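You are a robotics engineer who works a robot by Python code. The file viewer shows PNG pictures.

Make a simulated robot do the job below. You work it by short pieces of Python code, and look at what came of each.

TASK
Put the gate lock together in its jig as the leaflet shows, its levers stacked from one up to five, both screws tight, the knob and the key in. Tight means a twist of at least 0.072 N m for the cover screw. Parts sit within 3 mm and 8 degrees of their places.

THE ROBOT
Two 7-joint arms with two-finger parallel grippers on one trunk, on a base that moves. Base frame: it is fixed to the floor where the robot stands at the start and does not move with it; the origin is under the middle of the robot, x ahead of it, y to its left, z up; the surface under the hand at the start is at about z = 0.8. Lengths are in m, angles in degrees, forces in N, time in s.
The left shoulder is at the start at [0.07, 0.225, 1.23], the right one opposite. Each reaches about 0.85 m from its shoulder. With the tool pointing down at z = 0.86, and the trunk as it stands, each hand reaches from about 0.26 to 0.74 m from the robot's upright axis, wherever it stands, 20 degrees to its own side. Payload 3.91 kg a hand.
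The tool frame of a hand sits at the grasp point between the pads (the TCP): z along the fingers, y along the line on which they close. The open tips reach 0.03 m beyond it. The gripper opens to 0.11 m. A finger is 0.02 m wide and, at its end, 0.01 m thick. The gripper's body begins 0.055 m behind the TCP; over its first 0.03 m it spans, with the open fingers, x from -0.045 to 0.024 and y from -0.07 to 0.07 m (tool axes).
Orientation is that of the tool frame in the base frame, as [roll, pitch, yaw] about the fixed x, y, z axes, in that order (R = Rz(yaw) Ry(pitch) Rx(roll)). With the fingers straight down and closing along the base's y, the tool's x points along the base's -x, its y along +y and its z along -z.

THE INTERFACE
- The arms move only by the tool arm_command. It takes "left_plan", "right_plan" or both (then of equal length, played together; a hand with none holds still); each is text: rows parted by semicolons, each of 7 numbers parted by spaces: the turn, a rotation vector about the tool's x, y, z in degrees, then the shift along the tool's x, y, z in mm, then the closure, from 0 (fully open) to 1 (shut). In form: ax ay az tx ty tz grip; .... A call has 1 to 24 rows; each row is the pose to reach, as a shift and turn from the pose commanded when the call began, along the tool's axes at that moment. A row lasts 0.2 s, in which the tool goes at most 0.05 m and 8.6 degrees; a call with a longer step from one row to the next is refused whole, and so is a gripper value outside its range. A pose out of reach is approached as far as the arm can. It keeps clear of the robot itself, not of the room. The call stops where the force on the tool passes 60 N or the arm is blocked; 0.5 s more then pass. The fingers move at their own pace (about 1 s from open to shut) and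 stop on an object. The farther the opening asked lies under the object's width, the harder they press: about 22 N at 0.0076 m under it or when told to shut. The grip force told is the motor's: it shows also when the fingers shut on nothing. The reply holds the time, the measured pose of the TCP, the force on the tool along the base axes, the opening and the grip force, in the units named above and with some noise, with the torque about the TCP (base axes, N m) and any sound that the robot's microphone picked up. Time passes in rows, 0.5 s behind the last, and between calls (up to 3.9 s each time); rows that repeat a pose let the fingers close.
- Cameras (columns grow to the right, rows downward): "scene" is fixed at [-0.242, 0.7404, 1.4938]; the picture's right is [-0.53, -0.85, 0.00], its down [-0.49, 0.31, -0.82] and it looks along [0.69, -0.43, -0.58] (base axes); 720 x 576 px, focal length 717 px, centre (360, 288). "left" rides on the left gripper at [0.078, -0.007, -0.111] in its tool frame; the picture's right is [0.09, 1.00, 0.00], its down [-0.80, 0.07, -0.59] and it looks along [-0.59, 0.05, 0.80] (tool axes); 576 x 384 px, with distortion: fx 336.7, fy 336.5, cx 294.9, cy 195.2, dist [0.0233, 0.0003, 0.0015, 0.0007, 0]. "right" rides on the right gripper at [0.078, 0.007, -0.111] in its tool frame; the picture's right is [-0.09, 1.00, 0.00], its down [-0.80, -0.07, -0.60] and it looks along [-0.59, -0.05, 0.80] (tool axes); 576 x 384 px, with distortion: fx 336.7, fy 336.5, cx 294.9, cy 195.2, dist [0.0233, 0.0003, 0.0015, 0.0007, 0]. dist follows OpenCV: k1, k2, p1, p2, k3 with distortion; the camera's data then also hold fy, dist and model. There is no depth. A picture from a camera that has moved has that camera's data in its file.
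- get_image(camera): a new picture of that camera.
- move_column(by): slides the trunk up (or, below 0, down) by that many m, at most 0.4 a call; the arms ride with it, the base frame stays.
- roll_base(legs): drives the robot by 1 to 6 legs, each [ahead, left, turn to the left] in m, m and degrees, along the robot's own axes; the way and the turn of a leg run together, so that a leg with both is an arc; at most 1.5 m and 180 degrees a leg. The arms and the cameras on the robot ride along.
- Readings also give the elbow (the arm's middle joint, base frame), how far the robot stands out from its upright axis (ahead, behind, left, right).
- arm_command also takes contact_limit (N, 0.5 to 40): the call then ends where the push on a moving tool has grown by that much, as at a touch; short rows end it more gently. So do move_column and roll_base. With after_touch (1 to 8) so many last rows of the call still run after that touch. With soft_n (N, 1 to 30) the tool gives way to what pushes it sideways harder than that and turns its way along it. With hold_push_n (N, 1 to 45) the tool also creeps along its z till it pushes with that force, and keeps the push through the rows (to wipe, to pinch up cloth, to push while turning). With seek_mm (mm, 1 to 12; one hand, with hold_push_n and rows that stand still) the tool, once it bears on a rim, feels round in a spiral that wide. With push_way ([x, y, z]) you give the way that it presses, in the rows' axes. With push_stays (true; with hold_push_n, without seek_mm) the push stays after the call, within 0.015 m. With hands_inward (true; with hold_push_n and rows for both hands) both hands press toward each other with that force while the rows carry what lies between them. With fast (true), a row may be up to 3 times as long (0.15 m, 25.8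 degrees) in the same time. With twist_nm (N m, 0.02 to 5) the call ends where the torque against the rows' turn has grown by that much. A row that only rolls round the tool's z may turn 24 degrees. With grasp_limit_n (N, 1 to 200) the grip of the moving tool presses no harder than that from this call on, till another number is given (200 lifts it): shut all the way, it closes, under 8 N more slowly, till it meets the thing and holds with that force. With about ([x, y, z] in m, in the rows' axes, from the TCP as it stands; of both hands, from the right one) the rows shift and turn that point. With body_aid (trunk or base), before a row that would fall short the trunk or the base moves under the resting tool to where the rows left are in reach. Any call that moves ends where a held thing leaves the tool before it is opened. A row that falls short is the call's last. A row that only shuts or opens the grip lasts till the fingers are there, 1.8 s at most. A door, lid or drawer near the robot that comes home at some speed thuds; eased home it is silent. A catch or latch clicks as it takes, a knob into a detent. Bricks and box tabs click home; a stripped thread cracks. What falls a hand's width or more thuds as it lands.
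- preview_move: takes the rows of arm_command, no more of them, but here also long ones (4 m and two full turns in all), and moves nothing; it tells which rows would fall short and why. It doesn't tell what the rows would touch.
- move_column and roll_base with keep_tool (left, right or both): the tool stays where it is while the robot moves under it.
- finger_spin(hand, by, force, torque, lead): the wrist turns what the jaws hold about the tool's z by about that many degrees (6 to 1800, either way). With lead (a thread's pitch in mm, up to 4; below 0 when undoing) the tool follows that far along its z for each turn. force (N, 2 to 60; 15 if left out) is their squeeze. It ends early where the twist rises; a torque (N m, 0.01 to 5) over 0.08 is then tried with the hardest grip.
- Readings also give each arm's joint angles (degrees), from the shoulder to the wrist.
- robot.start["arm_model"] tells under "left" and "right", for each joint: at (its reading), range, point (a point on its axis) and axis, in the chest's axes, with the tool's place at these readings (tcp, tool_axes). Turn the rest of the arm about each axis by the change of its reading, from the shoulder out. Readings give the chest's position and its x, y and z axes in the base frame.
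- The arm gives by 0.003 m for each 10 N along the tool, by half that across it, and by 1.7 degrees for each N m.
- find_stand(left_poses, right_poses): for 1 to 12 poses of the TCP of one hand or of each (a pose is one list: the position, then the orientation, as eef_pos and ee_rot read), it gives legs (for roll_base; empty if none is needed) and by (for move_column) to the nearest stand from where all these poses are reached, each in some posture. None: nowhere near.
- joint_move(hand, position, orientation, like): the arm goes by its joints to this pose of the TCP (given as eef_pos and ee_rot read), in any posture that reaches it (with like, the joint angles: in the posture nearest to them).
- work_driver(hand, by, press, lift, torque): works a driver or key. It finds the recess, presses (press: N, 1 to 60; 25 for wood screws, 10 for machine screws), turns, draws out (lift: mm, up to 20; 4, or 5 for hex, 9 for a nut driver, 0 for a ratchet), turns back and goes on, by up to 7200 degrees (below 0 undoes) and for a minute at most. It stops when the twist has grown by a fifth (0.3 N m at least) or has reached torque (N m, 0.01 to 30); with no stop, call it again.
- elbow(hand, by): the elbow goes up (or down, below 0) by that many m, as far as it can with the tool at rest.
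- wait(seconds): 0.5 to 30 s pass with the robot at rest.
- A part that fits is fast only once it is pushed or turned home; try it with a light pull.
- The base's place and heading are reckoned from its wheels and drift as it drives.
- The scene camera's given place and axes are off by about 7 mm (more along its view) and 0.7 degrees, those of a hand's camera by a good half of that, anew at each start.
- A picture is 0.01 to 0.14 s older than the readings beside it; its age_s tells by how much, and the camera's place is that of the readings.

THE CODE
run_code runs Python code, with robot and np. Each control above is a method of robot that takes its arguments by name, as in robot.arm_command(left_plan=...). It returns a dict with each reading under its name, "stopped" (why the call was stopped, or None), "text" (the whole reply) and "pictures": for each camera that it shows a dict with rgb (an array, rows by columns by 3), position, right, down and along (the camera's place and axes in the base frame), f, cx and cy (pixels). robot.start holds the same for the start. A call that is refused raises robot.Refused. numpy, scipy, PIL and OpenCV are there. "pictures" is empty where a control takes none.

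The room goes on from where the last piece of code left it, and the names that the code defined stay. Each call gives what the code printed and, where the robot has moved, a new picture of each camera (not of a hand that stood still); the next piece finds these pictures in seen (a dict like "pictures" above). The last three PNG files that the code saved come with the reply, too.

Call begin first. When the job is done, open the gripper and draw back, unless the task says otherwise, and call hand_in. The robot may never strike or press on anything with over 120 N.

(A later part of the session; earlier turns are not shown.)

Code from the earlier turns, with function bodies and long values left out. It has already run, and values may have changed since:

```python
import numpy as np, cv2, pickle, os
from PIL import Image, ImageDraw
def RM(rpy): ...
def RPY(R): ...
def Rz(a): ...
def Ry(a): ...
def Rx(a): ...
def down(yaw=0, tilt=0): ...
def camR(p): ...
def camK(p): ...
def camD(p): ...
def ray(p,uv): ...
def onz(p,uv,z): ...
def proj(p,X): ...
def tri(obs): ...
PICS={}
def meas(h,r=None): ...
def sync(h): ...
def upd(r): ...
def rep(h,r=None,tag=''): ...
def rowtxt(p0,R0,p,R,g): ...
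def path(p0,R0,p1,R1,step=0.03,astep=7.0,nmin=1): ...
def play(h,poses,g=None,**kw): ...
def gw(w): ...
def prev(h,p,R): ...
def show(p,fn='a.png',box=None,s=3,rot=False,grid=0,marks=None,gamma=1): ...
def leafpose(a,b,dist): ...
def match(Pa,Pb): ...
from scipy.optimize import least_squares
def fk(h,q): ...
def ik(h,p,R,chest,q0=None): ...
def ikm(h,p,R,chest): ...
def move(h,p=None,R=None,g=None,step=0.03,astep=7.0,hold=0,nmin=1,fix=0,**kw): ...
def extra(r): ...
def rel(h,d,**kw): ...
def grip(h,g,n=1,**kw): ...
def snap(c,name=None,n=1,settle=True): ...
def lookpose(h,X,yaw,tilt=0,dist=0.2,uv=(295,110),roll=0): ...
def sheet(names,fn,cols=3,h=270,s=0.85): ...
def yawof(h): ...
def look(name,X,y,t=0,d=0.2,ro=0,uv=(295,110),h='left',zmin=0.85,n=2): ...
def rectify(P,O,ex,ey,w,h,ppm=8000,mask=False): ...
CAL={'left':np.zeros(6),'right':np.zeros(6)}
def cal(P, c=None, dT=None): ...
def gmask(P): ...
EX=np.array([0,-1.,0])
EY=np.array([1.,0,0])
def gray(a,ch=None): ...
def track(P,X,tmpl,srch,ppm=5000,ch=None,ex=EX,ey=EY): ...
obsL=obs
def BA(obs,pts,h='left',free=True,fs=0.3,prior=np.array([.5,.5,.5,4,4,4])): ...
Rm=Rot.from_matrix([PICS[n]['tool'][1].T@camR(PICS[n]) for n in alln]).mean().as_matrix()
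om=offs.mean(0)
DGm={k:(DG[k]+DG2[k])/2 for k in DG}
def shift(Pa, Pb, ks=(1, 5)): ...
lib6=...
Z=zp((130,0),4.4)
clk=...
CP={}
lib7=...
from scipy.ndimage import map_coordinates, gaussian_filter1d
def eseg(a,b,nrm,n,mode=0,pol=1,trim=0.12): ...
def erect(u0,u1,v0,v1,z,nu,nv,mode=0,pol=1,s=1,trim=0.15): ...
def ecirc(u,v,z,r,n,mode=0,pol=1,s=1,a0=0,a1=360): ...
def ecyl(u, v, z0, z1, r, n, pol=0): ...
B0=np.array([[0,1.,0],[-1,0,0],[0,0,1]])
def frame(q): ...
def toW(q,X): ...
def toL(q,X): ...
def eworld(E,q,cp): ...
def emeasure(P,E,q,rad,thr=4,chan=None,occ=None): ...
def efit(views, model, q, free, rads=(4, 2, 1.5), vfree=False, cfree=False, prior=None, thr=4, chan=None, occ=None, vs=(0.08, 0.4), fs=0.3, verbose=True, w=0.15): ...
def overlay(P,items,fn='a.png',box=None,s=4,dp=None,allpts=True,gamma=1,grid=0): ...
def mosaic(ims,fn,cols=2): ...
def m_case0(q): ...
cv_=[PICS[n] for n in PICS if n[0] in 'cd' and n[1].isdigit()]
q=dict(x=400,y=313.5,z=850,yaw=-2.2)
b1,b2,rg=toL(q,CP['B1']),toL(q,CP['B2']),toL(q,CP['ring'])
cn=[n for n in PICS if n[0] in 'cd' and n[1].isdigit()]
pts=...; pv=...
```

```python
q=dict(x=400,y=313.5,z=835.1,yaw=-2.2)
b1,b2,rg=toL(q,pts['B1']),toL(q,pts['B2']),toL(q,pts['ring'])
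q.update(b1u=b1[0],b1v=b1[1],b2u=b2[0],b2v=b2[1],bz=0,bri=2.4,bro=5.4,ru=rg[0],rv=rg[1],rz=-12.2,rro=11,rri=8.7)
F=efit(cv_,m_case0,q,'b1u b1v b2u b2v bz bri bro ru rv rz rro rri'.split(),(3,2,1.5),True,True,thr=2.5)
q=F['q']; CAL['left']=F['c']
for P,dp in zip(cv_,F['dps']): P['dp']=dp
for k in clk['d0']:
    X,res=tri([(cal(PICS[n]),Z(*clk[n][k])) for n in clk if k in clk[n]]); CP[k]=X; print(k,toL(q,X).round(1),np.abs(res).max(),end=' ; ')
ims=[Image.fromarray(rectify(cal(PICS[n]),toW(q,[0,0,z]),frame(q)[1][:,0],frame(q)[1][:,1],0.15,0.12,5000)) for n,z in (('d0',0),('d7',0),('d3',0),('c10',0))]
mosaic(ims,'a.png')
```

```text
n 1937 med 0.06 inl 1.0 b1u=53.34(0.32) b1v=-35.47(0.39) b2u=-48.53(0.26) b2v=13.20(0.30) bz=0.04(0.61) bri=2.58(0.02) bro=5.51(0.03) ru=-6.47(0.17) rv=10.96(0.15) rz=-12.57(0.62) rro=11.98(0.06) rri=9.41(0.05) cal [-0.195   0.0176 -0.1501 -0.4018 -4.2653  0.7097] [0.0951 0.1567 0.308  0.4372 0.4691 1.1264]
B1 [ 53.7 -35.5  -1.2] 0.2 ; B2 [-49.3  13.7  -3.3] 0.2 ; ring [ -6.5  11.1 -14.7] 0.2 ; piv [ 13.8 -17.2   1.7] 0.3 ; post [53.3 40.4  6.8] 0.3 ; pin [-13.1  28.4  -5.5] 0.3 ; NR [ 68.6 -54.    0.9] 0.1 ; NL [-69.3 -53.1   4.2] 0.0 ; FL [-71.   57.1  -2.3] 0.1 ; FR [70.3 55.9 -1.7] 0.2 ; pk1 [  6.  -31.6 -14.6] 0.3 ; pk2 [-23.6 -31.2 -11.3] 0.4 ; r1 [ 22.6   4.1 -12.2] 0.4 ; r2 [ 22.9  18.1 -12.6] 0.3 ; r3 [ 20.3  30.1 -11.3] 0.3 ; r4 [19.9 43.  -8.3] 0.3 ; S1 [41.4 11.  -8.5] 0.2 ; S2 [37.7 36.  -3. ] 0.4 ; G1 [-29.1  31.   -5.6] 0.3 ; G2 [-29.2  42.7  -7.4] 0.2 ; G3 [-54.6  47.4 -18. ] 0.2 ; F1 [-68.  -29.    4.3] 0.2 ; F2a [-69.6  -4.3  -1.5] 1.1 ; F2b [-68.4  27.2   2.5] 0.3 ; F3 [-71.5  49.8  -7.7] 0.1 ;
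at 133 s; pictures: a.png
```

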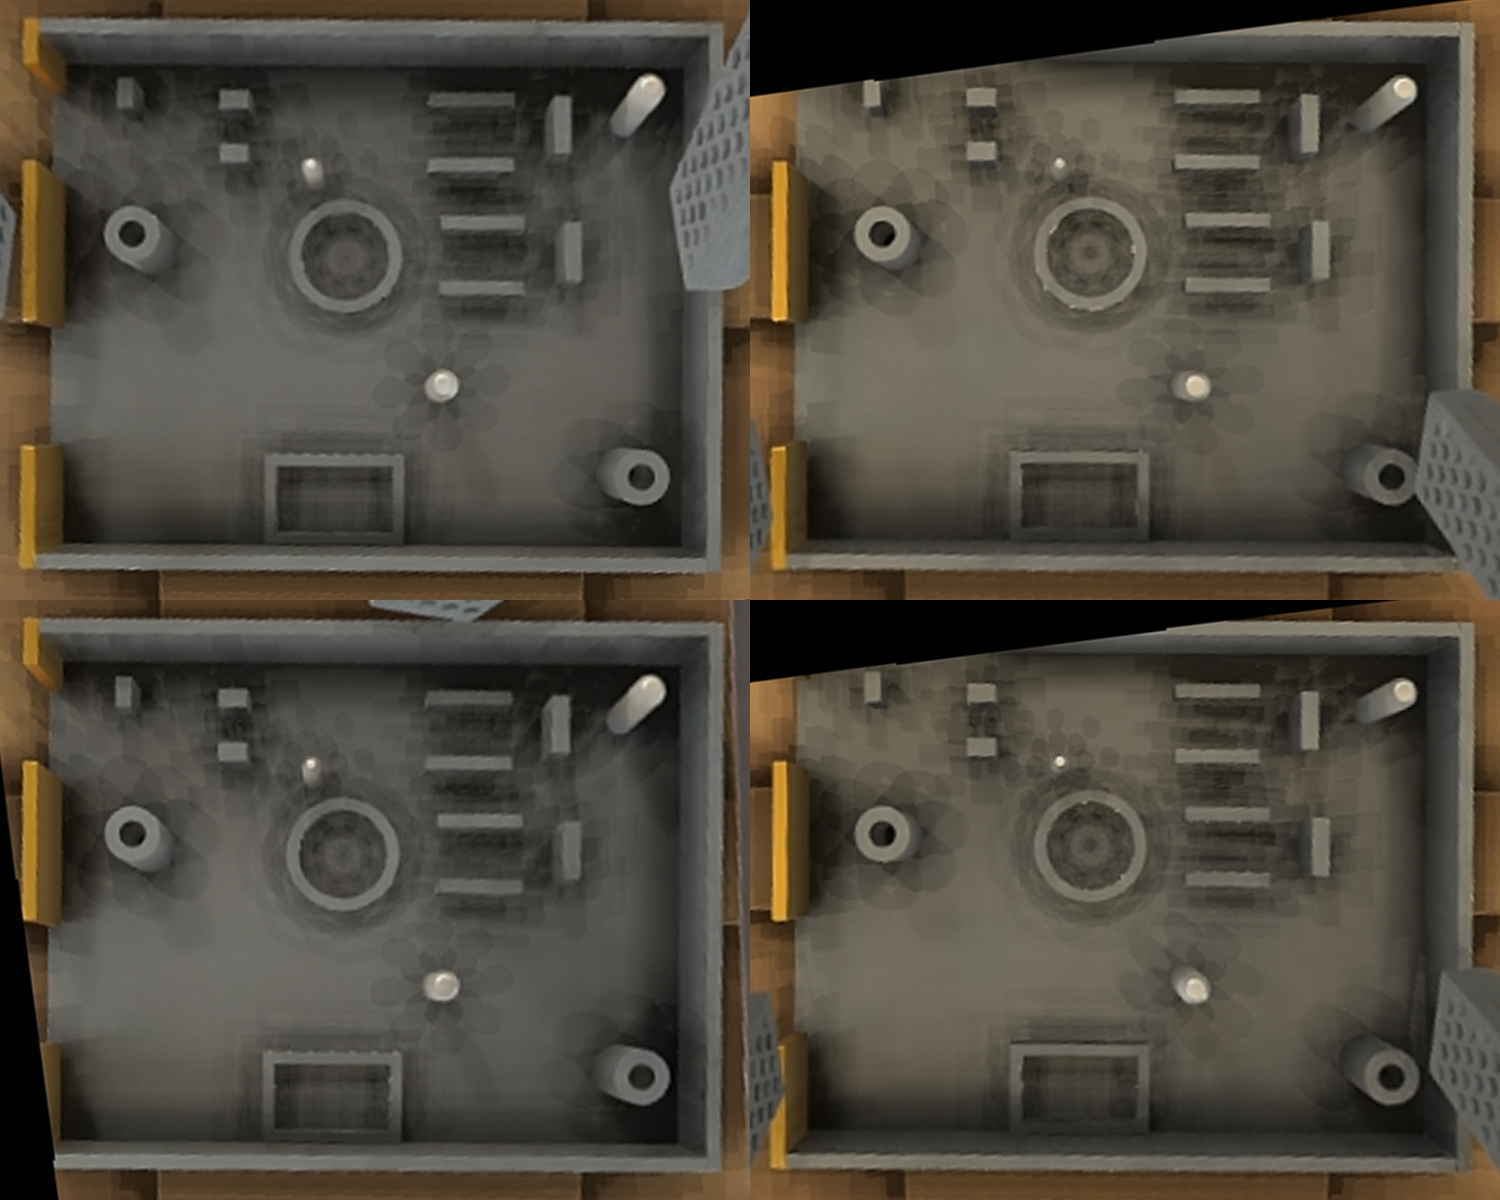

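```python
lib8=r'''
def m_rim(q):
    L,W,t=q['L'],q['W'],q['t']
    o=[eseg((-L+4,-W,0),(L,-W,0),(0,-1,0),30,0,0,.03),eseg((-L+4,W,0),(L,W,0),(0,1,0),30,0,0,.03),eseg((L,-W,0),(L,W,0),(1,0,0),24,0,0,.04),
       eseg((-L+4,-W+t,0),(L-t,-W+t,0),(0,1,0),30,1,1,.03),eseg((-L+4,W-t,0),(L-t,W-t,0),(0,-1,0),30,1,1,.03),eseg((L-t,-W+t,0),(L-t,W-t,0),(-1,0,0),24,1,1,.04)]
    for a,b,n in ((-W,q['f1'],6),(q['f2'],q['f3'],8),(q['f4'],W,2)):
        o.append(erect(q['fu0'],q['fu1'],a,b,0,0,n,1,1))
    for v,s in (('f1',1),('f2',-1),('f3',1),('f4',-1)):
        o.append(eseg((q['fu0'],q[v],0),(q['fu1'],q[v],0),(0,s,0),2,0,0,.35))
    return np.vstack(o)
def m_inner(q):
    o=[]
    for a,vs in (('ra',('v1','v2')),('rb',('v3','v4'))):
        for v in vs: o.append(erect(q[a+'0'],q[a+'1'],q[v]-q['rw'],q[v]+q['rw'],q['ribz'],6,1))
    o.append(erect(q['sa0'],q['sa1'],q['sav']-q['sw'],q['sav']+q['sw'],q['saz'],1,4))
    o.append(erect(q['sb0'],q['sb1'],q['sbv']-q['sw'],q['sbv']+q['sw'],q['sbz'],1,4))
    for v in ('g1','g2'): o.append(erect(q['gu0'],q['gu1'],q[v]-q['gw'],q[v]+q['gw'],q['gz'],2,2,trim=.33))
    o.append(erect(q['hu0'],q['hu1'],q['hv0'],q['hv1'],q['hz'],2,2,trim=.33))
    t=q['pt']
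    o.append(erect(q['pu0'],q['pu1'],q['pv0'],q['pv1'],q['pz'],7,4,s=-1)); o.append(erect(q['pu0']-t,q['pu1']+t,q['pv0']-t,q['pv1']+t,q['pz'],7,4)[7:])
    return np.vstack(o)
def m_posts(q):
    return np.vstack([ecyl(q['pvu'],q['pvv'],-12,0,q['pvr'],8,1),ecyl(q['pou'],q['pov'],-12,2,q['por'],8,1),ecyl(q['piu'],q['piv'],-13,-8,q['pir'],4,1),
        ecirc(q['pvu'],q['pvv'],q['pvz'],q['pvt'],10,0,1),ecirc(q['pou'],q['pov'],q['poz'],q['pot'],10,0,1)])
def m_case(q): return np.vstack([m_case0(q),m_rim(q),m_inner(q)])
def m_caseall(q): return np.vstack([m_case(q),m_posts(q)])
'''
open('lib8.py','w').write(lib8); exec(lib8)
q=F['q'].copy(); qo=q.copy()
q.update(yaw=-2.55,x=400.9,y=314.1)
for a,b in (('b1u','b1v'),('b2u','b2v'),('ru','rv')):
    q[a],q[b],_=toL(q,toW(qo,[qo[a],qo[b],0]))
q.update(L=70,W=55,t=3,fu0=-70,fu1=-67,f1=-30,f2=-5.5,f3=26.5,f4=46.5)
F1=efit(cv_,lambda q:np.vstack([m_case0(q),m_rim(q)]),q,'x y z yaw L W t fu0 fu1 f1 f2 f3 f4 b1u b1v b2u b2v bz bri bro ru rv rz rro rri'.split(),(3,2,1.5),True,True,thr=2.5,prior={'fu0':(-70,1)})
q=F1['q']; CAL['left']=F1['c']
for P,dp in zip(cv_,F1['dps']): P['dp']=dp
for k in clk['d0']:
    X,res=tri([(cal(PICS[n]),Z(*clk[n][k])) for n in clk if k in clk[n]]); CP[k]=X; print(k,toL(q,X).round(1),np.abs(res).max(),end=' ; ')
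```

```text
n 5314 med 0.08 inl 0.98 x=400.96(0.13) y=314.29(1.02) z=835.24(0.59) yaw=-2.32(0.19) L=70.26(1.10) W=55.02(0.19) t=2.93(0.02) fu0=-69.81(0.99) fu1=-66.90(0.99) f1=-30.53(0.18) f2=-5.41(0.10) f3=26.43(0.12) f4=45.65(0.24) b1u=54.30(1.08) b1v=-36.07(0.13) b2u=-47.82(1.00) b2v=12.01(0.05) bz=0.06(0.08) bri=2.58(0.02) bro=5.50(0.03) ru=-5.76(1.02) rv=10.00(0.04) rz=-12.50(0.14) rro=11.97(0.05) rri=9.40(0.04) cal [-0.3058  0.0395 -0.3613 -0.3358 -4.623   0.5786] [0.0398 0.0904 0.1733 0.2453 0.3254 0.9241]
B1 [ 54.6 -36.1  -1.2] 0.2 ; B2 [-48.7  12.6  -3.7] 0.2 ; ring [ -5.8  10.2 -14.9] 0.1 ; piv [ 14.7 -18.    1.3] 0.2 ; post [53.9 39.9  6.4] 0.3 ; pin [-12.5  27.5  -5.7] 0.2 ; NR [ 68.9 -54.2   2.8] 0.1 ; NL [-68.5 -54.6   3.1] 0.1 ; FL [-70.1  55.4  -1.3] 0.2 ; FR [70.9 55.6 -2.2] 0.1 ; pk1 [  7.  -32.4 -14.7] 0.3 ; pk2 [-22.7 -32.2 -11.6] 0.4 ; r1 [ 23.4   3.4 -12.5] 0.3 ; r2 [ 23.6  17.4 -12.8] 0.2 ; r3 [ 20.9  29.3 -11.6] 0.2 ; r4 [20.4 42.2 -8.5] 0.2 ; S1 [42.2 10.4 -8.8] 0.2 ; S2 [38.3 35.4 -3.4] 0.4 ; G1 [-28.5  30.   -5.8] 0.3 ; G2 [-28.7  41.6  -7.3] 0.2 ; G3 [-53.7  45.7 -16.6] 0.3 ; F1 [-67.3 -30.4   3.4] 0.3 ; F2a [-69.   -5.6  -2.2] 1.2 ; F2b [-67.8  26.    2.2] 0.3 ; F3 [-70.6  48.1  -6.6] 0.1 ;
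at 133 s; pictures: none, as the robot has not moved
```

```python
for k in 'b1u b2u ru fu0 fu1'.split(): q[k]-=0.23
q['y']-=0.23; q.update(L=70.03,W=55.0)
q.update(ra0=14.5,ra1=32.5,rb0=12,rb1=30,v1=3.2,v2=17,v3=29.3,v4=43,rw=1.2,ribz=-12,sa0=40,sa1=43,sav=10,sb0=37.5,sb1=40.5,sbv=36,sw=6,saz=-7,sbz=-7,gu0=-32,gu1=-26,g1=30.2,g2=41.8,gw=2,gz=-7.5,hu0=-52.5,hu1=-49.5,hv0=39.5,hv1=45,hz=-7.5,pt=2.5,pu0=-20.5,pu1=4.2,pv0=-49.5,pv1=-34.6,pz=-12.5,
 pvu=14.3,pvv=-18,pvr=3,pvz=3,pvt=2,pou=54,pov=40,por=3,poz=5,pot=2,piu=-12.7,piv=27.5,pir=2)
fr=[k for k in q if k not in ('L','W')]
F2=efit(cv_,m_caseall,q,fr,(3,2,1.5,1.2),True,True,thr=2.5)
q=F2['q']; CAL['left']=F2['c']
for P,dp in zip(cv_,F2['dps']): P['dp']=dp
print(np.std(F2['dps'],0))
mosaic([overlay(PICS[n],[(m_caseall,q)],None,(150,0,440,255),2.6) for n in ('d0','c1','c5','c9')],'a.png')
```

```text
n 7661 med 0.09 inl 0.99 x=400.94(0.11) y=314.09(0.12) z=835.25(0.58) yaw=-2.32(0.17) b1u=54.07(0.04) b1v=-36.05(0.03) b2u=-48.00(0.04) b2v=12.01(0.03) bz=0.08(0.08) bri=2.57(0.02) bro=5.50(0.02) ru=-5.96(0.03) rv=10.00(0.03) rz=-12.50(0.13) rro=11.97(0.03) rri=9.40(0.03) t=2.93(0.02) fu0=-69.98(0.05) fu1=-67.08(0.05) f1=-30.51(0.14) f2=-5.41(0.10) f3=26.42(0.08) f4=45.63(0.18) ra0=14.13(0.14) ra1=31.92(0.08) rb0=11.63(0.13) rb1=29.58(0.09) v1=3.11(0.04) v2=16.89(0.04) v3=29.09(0.05) v4=42.89(0.05) rw=1.46(0.03) ribz=-10.53(0.13) sa0=39.36(0.17) sa1=43.04(0.09) sav=10.00(0.09) sb0=36.95(0.19) sb1=40.67(0.10) sbv=36.00(0.11) sw=6.01(0.08) saz=-5.63(0.26) sbz=-5.59(0.28) gu0=-31.98(0.08) gu1=-25.94(0.10) g1=30.38(0.07) g2=41.58(0.08) gw=2.02(0.07) gz=-7.62(0.24) hu0=-53.41(0.13) hu1=-49.97(0.14) hv0=39.59(0.22) hv1=45.99(0.14) hz=-7.62(0.35) pt=2.38(0.08) pu0=-20.44(0.07) pu1=4.48(0.07) pv0=-49.13(0.19) pv1=-34.77(0.05) pz=-12.45(0.19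) pvu=14.04(0.04) pvv=-18.06(0.03) pvr=2.96(0.03) pvz=3.65(0.31) pvt=2.95(0.07) pou=54.10(0.06) pov=40.00(0.05) por=3.01(0.03) poz=4.12(0.33) pot=2.87(0.12) piu=-12.56(0.06) piv=26.95(0.06) pir=1.90(0.04) cal [-0.2893  0.0317 -0.3584 -0.3055 -4.5713  0.6619] [0.0369 0.0819 0.1593 0.2207 0.2793 0.5298]
[0.0409 0.036  0.0229 0.2747 0.3217 0.2552]
at 133 s; pictures: a.png
```

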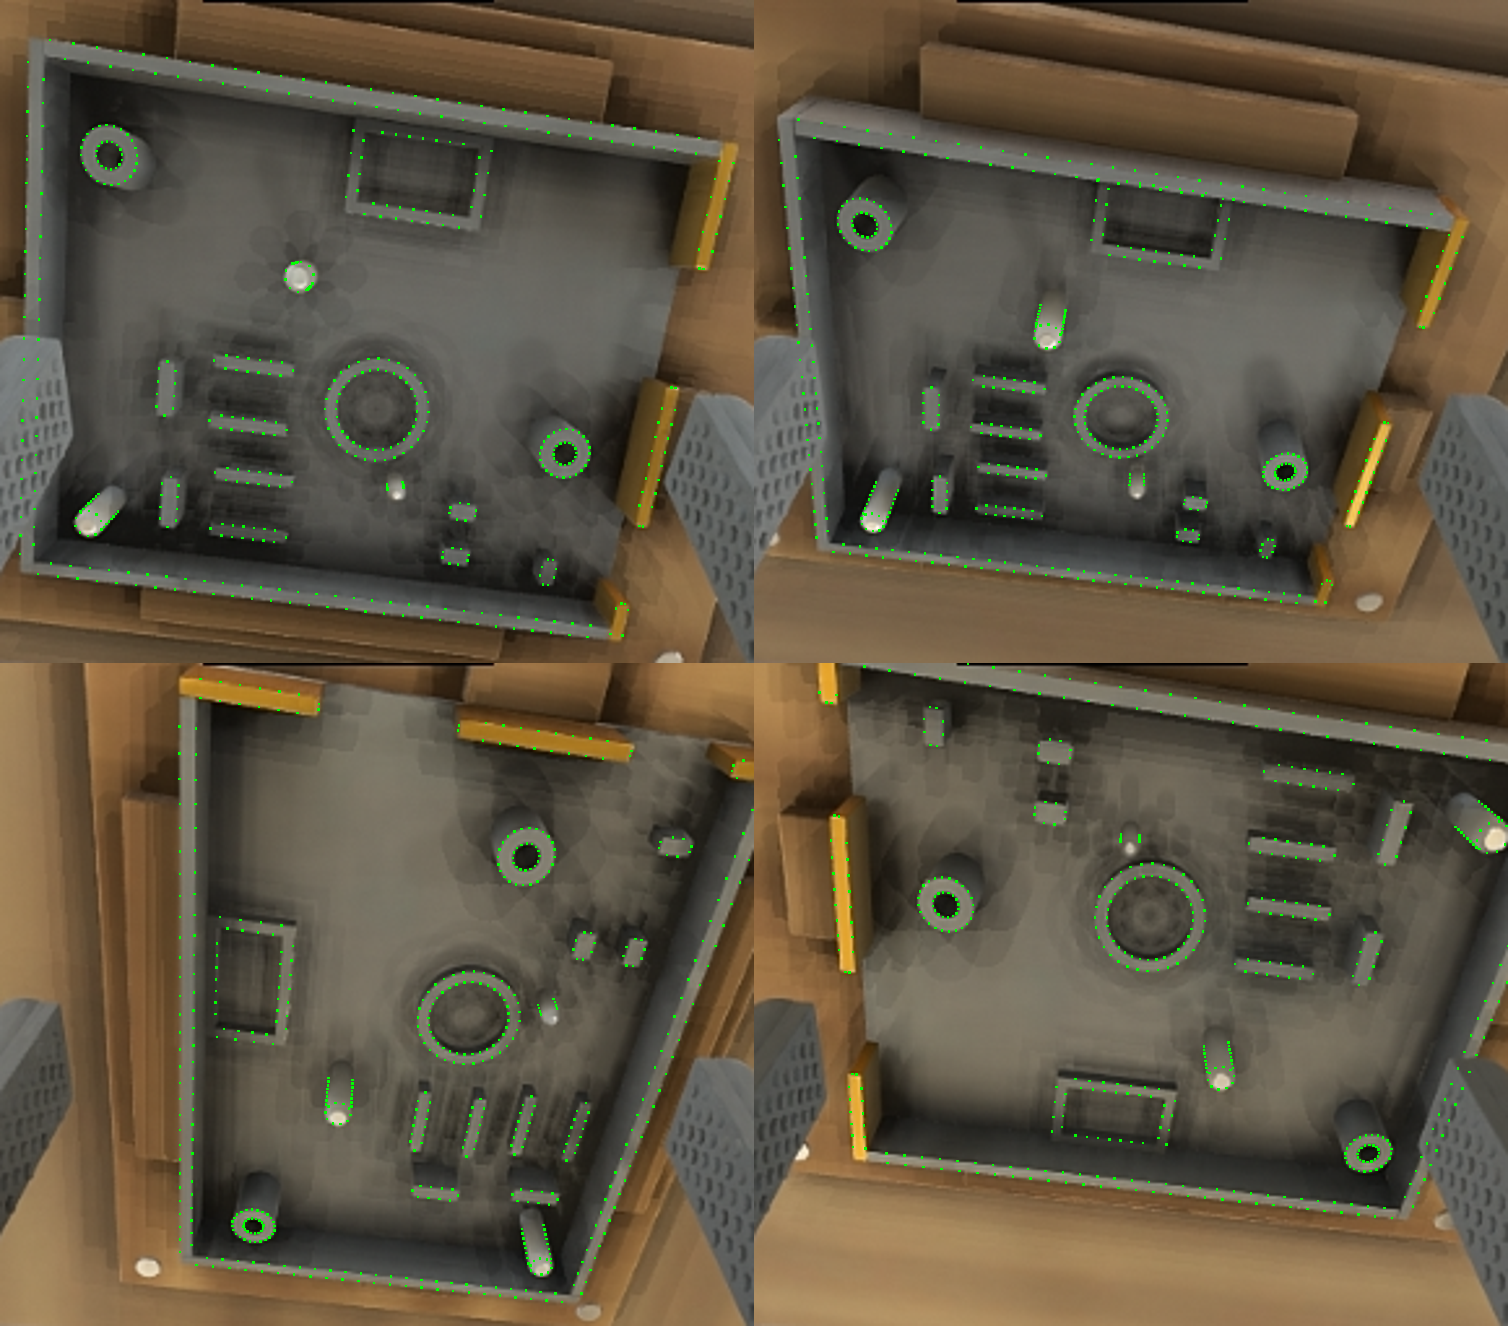

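```python
QC=dict(q)
def save_state(): pickle.dump({k:globals()[k] for k in globals() if k[0]=='Q' and k[1:].isupper() or k in ('CAL','GR')},open('state.pk','wb'))
save_state()
rel('left',[0,0,0.04]); move('left',[0.40,0.42,0.95],down(-180),astep=8)
BT=np.array([0.457,0.495,0.805])
for i,(y,t,d,ro) in enumerate([(-180,10,.2,0),(-135,0,.2,0),(-90,15,.2,0),(-45,0,.2,0),(0,15,.19,0),(0,-10,.2,0)]):
    look('b%d'%i,BT,y,t,d,ro,uv=(295,100),zmin=0.85)
ims=[]
for i in range(6):
    P=PICS['b%d'%i]; u,v=proj(cal(P),BT); ims.append(show(P,None,(u-110,max(0,v-85),u+110,max(0,v-85)+170),3.4,grid=20))
mosaic(ims,'a.png')
```

```text
b0 [0.4357 0.4943 0.8813] [84.3, 70.5, -118.1, 100.4, -48.2, -12.1, -63.5] [0.0017, 0.1214, 1.3216]
b1 [0.4518 0.4887 0.8813] [84.1, 61.3, -114.6, 89.7, -60.3, -2.5, -16.5] [0.0011, 0.1199, 1.3129]
b2 [0.4577 0.4674 0.8816] [78.7, 51.3, -108.5, 89.5, -71.9, -18.9, 39.7] [0.0018, 0.1204, 1.3186]
b3 [0.4633 0.4898 0.8813] [73.7, 61.1, -100.2, 86.1, -64.8, -6.1, 69.3] [0.0022, 0.1213, 1.3169]
b4 [0.4856 0.4961 0.8816] [78.4, 42.7, -107.9, 58.8, -77.9, 9.9, 106.9] [0.0024, 0.1212, 1.3164]
b5 [0.4518 0.4957 0.8816] [77.1, 70.0, -107.3, 97.3, -52.1, -12.3, 114.3] [0.0013, 0.1201, 1.3155]
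at 150 s; pictures: scene, left, a.png
```

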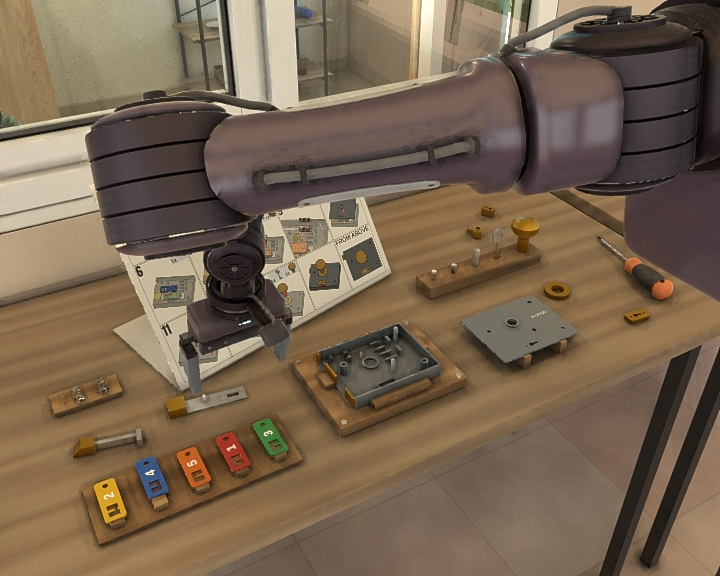

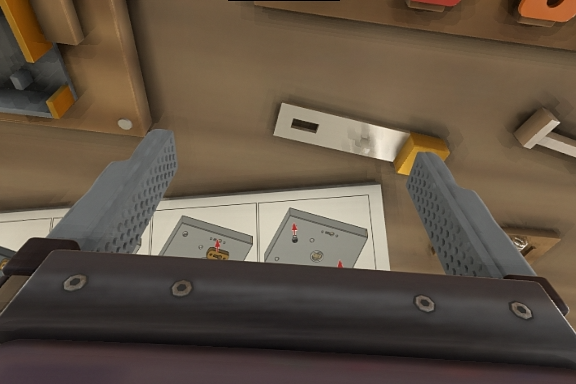

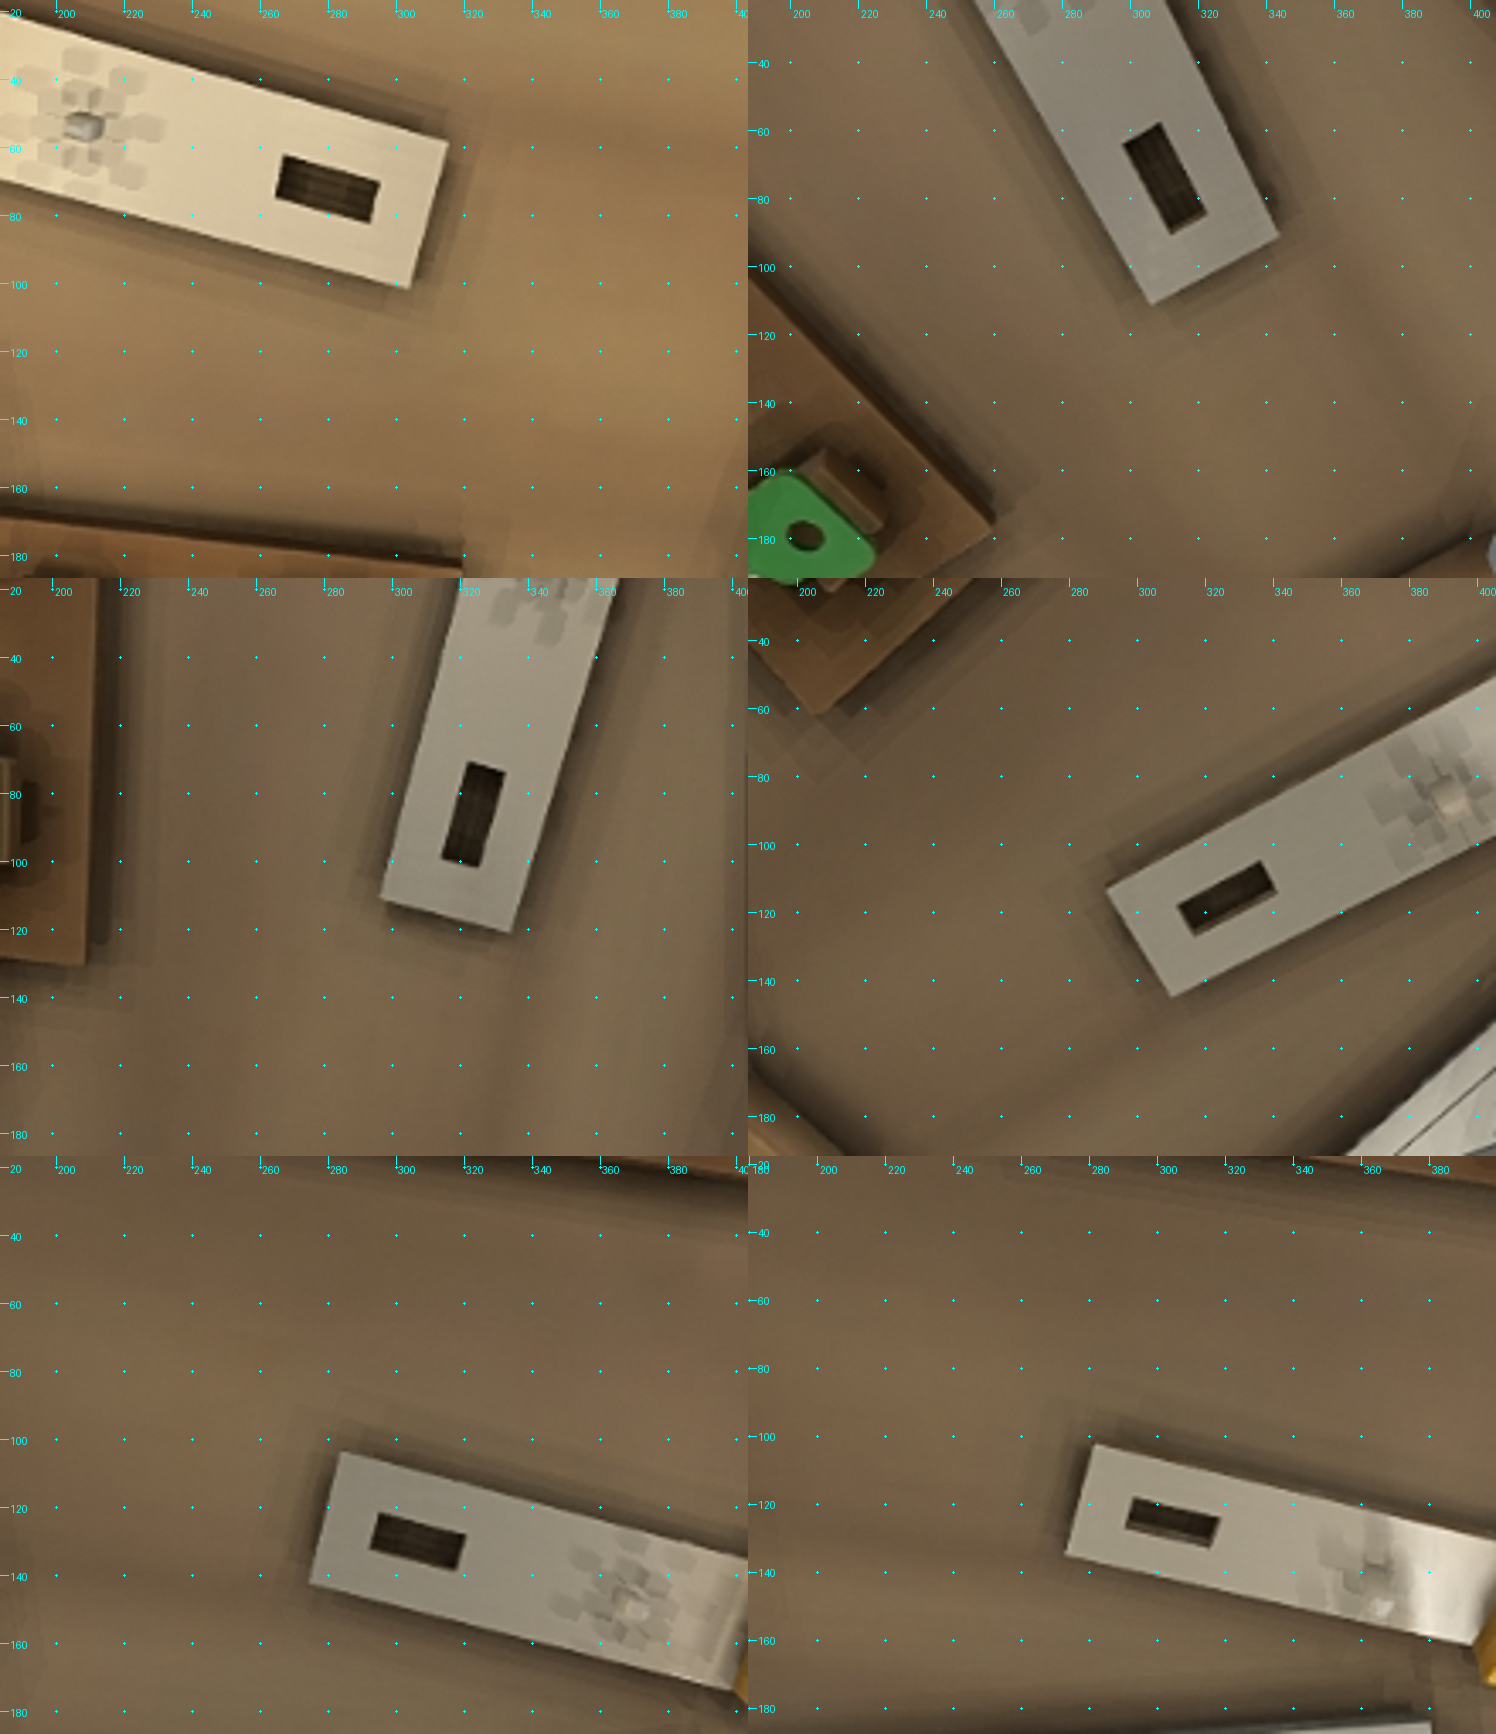

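```python
Sn=snap('scene','sc1',2)
a=robot.start['pictures']['scene']['rgb']; b=Sn['rgb']
Image.fromarray(np.vstack([a[180:576],b[180:576]])).resize((1440,1584),Image.BICUBIC).save('b.png')
BT=np.array([0.462,0.545,0.80])
for i,(y,t,d,ro) in enumerate([(0,15,.2,0),(0,-5,.2,0),(-45,0,.2,0),(-90,0,.21,0),(-135,10,.2,0),(-180,10,.2,0)]):
    look('b%d'%(i+6),BT,y,t,d,ro,uv=(295,100),zmin=0.85)
ims=[]
for i in range(6,12):
    P=PICS['b%d'%i]; ims.append(show(P,None,(180,0,420,190),3.1,grid=20))
mosaic(ims,'a.png')
```

```text
b6 [0.4896 0.5457 0.8816] [81.6, 42.5, -116.3, 51.8, -75.3, 17.4, 100.4] [0.003, 0.1204, 1.3096]
b7 [0.4635 0.5457 0.8808] [81.1, 67.8, -110.5, 86.8, -56.2, -3.7, 108.8] [0.0027, 0.1205, 1.3096]
b8 [0.4683 0.5398 0.88  ] [84.5, 61.3, -115.7, 80.7, -59.5, 2.2, 65.6] [0.003, 0.1207, 1.3143]
b9 [0.4624 0.5403 0.8857] [92.9, 62.4, -125.7, 85.2, -56.8, 3.9, 23.6] [0.0005, 0.1202, 1.3081]
b10 [0.4475 0.5294 0.8813] [96.4, 64.7, -131.5, 96.5, -51.7, -10.9, -14.6] [0.0005, 0.1202, 1.308]
b11 [0.4407 0.5443 0.8813] [100.0, 71.5, -136.1, 96.4, -44.1, -4.6, -67.1] [0.0004, 0.1203, 1.308]
at 163 s; pictures: scene, left, b.png, a.png
```

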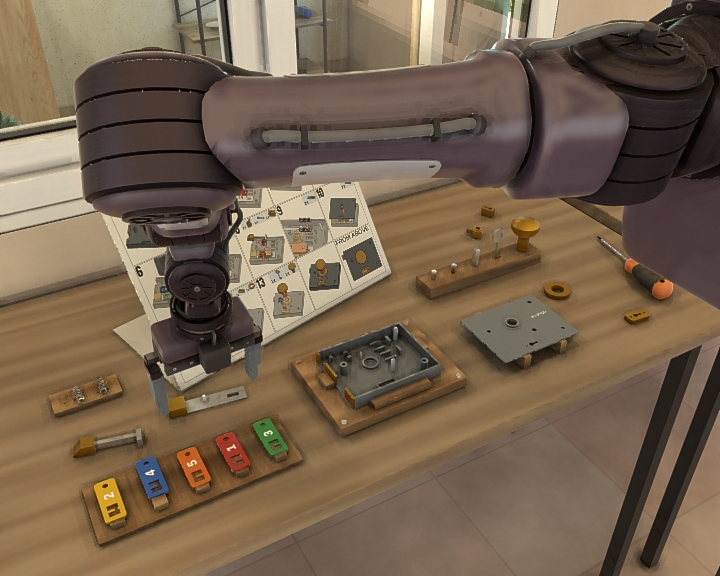

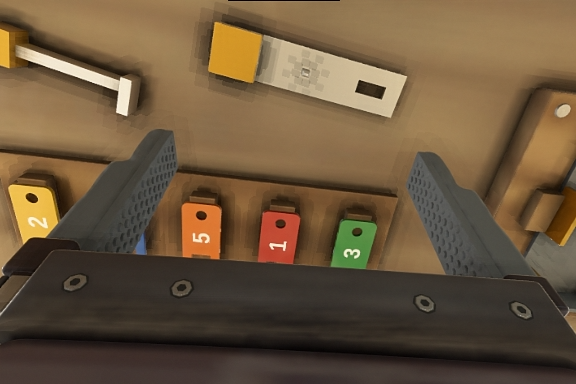

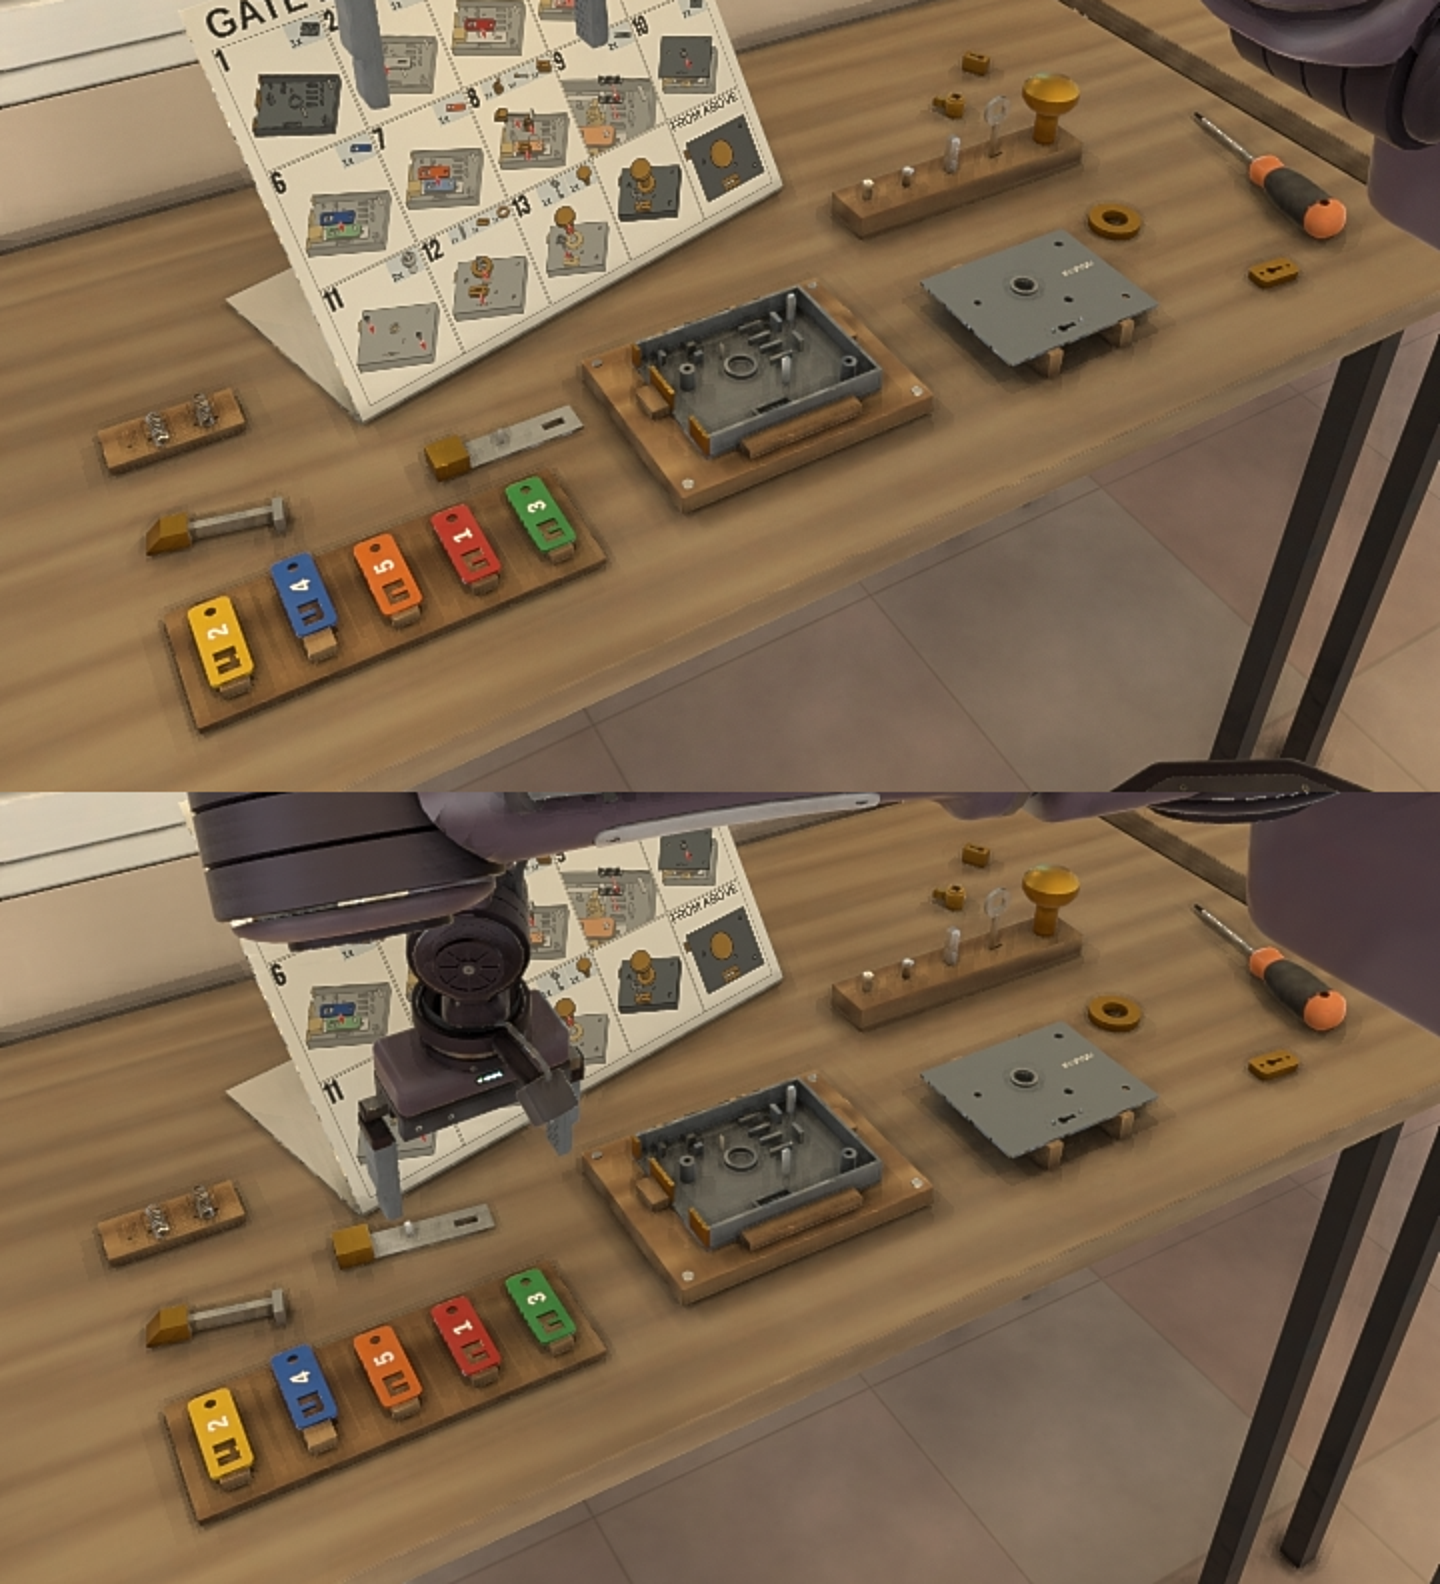

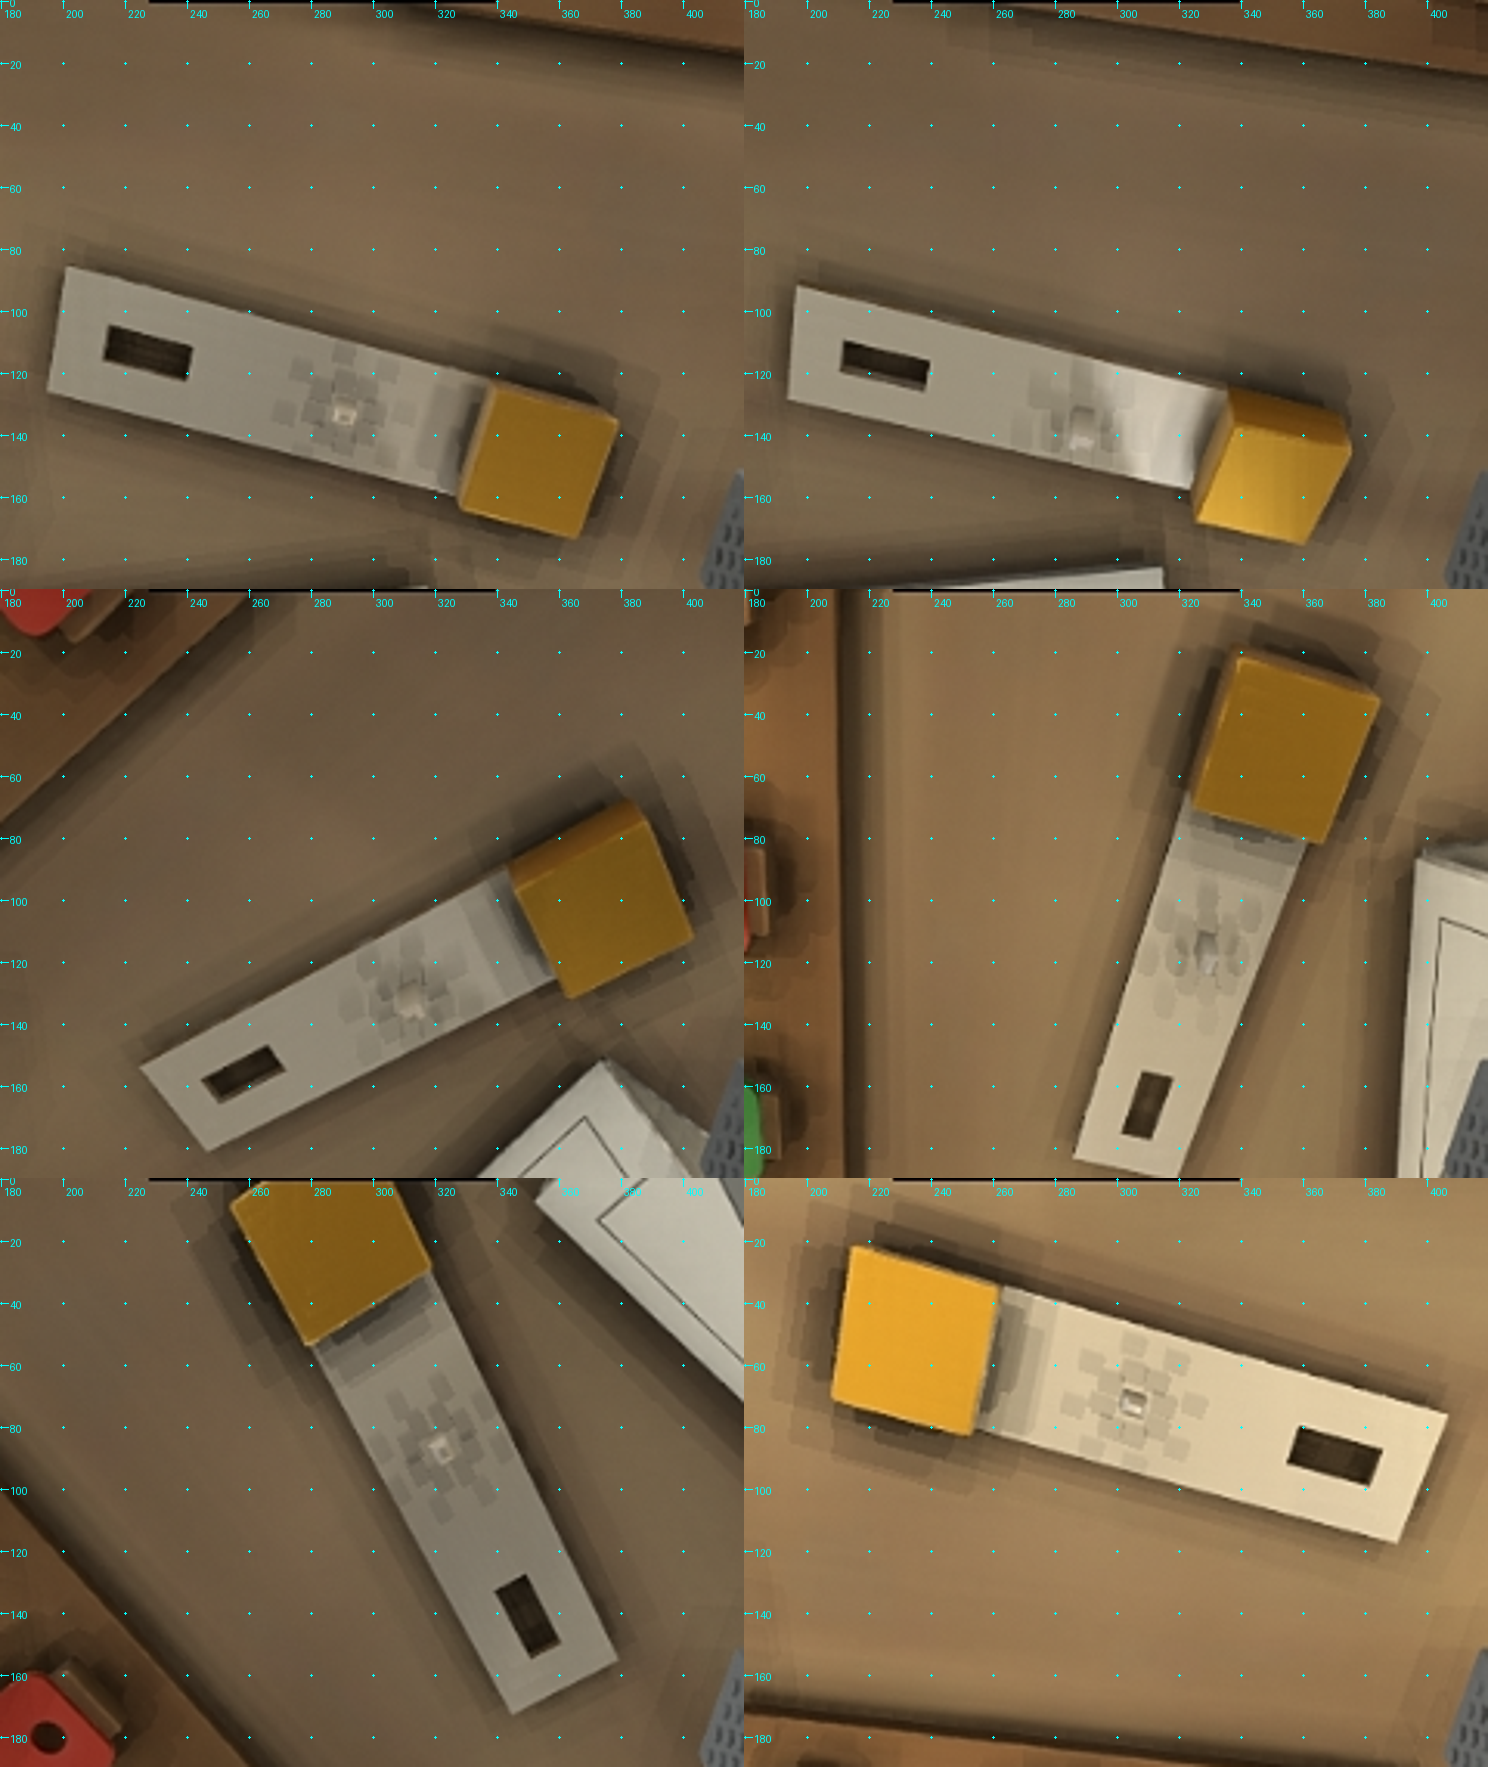

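```python
Z=zp((180,0),3.1); P6,P7,P11=cal(PICS['b6']),cal(PICS['b7']),cal(PICS['b11'])
def Z11(x,y): return Z(x-744,y-1178)
def Z7(x,y): return Z(x-744,y)
t1,_=tri([(P6,Z(66,266)),(P7,Z7(797,285)),(P11,Z11(1397,1543))]); t2,_=tri([(P6,Z(48,391)),(P7,Z7(788,398)),(P11,Z11(1447,1416))])
h1,_=tri([(P6,Z(617,421)),(P7,Z7(1351,452)),(P11,Z11(832,1396))]); h2,_=tri([(P6,Z(577,538)),(P7,Z7(1304,543)),(P11,Z11(853,1246))])
h3,_=tri([(P6,Z(461,509)),(P7,Z7(1197,521)),(P11,Z11(999,1286))])
s1,_=tri([(P6,Z(109,325)),(P7,Z7(843,340)),(P11,Z11(1370,1486))]); s2,_=tri([(P6,Z(187,381)),(P7,Z7(925,390)),(P11,Z11(1300,1426))])
st,_=tri([(P6,Z(345,415)),(P7,Z7(1080,441)),(P11,Z11(1133,1405))])
print(t1,t2,h1,h2,h3,s1,s2,st)
def yawfrom(a,b):
    d=np.array(b)-a; return np.degrees(np.arctan2(d[0],-d[1]))
o=(t1+t2)/2*1000; qb=dict(x=o[0],y=o[1],z=o[2],yaw=yawfrom((h1+h2)/2,o/1000))
for X in (t1,t2,h1,h2,h3,s1,s2,st): print(toL(qb,X).round(1))
lib9=r'''
def m_bolt(q):
    w=q['w']; h0,h1=q['h0'],q['h1']
    return np.vstack([eseg((h1+3,-w,0),(0,-w,0),(0,-1,0),24,0,1,.04),eseg((h1+3,w,0),(0,w,0),(0,1,0),24,0,1,.04),eseg((0,-w,0),(0,w,0),(1,0,0),8,0,1),
      erect(q['s0'],q['s1'],-q['sw'],q['sw'],0,6,3,0,1,-1,.2),erect(h0,h1,-q['hw'],q['hw'],q['hz'],8,8,0,0)])
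def m_lever(q):
    w=q['w']; a,b=q['a'],q['b']
    return np.vstack([eseg((a+5,-w,0),(b-5,-w,0),(0,-1,0),22,0,0,.02),eseg((a+5,w,0),(b-5,w,0),(0,1,0),22,0,0,.02),eseg((a,-w+5,0),(a,w-5,0),(-1,0,0),6,0,0,.05),eseg((b,-w+5,0),(b,w-5,0),(1,0,0),6,0,0,.05),
      ecirc(0,0,0,q['r'],20,0,0,-1),eseg((q['w0'],-q['ww'],0),(q['w0'],q['ww'],0),(1,0,0),5,0,0,.2),eseg((q['w1'],-q['ww'],0),(q['w1'],q['ww'],0),(-1,0,0),5,0,0,.2),
      eseg((q['w1']-5,-q['ww'],0),(q['w1'],-q['ww'],0),(0,1,0),2,0,0,.3),eseg((q['w1']-5,q['ww'],0),(q['w1'],q['ww'],0),(0,-1,0),2,0,0,.3)])
'''
open('lib9.py','w').write(lib9); exec(lib9)
l=lambda X:toL(qb,X)
qb.update(w=11,h0=l(h1)[0],h1=l(h3)[0],s0=l(s2)[0],s1=l(s1)[0],sw=3.5,hw=12,hz=l(h1)[2])
bv=[PICS['b%d'%i] for i in range(12)]
F=efit(bv,m_bolt,qb,list(qb),(3,2,1.5),True); QB=F['q']
for P,dp in zip(bv,F['dps']): P['dp']=dp
show(rectify(cal(PICS['l4']),[0.362,0.60,0.8175],EX,EY,0.24,0.09,6000),'a.png',s=1)
mosaic([overlay(PICS[n],[(m_bolt,QB)],None,None,3.3) for n in ('b6','b7','b8','b11')],'b.png')
```

```text
[0.4589 0.49   0.8024] [0.4823 0.4861 0.8025] [0.4772 0.5944 0.8128] [0.5003 0.5906 0.8123] [0.4965 0.5675 0.8126] [0.4689 0.4976 0.8024] [0.4783 0.5125 0.802 ] [0.4803 0.5433 0.812 ]
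[  0.1 -11.9  -0.1]
[-0.1 11.9  0.1]
[-105.9  -11.7   10.3]
[-106.1   11.7    9.9]
[-82.7  12.   10.1]
[-9.1 -3.3 -0. ]
[-25.4   3.4  -0.5]
[-56.1   0.1   9.5]
n 640 med 0.06 inl 1.0 x=470.20(0.17) y=487.74(0.22) z=802.38(0.50) yaw=-9.73(0.05) w=12.09(0.06) h0=-106.39(0.28) h1=-82.11(0.23) s0=-25.54(0.11) s1=-8.92(0.33) sw=3.41(0.07) hw=12.12(0.10) hz=10.26(0.28)
at 163 s; pictures: a.png, b.png
```

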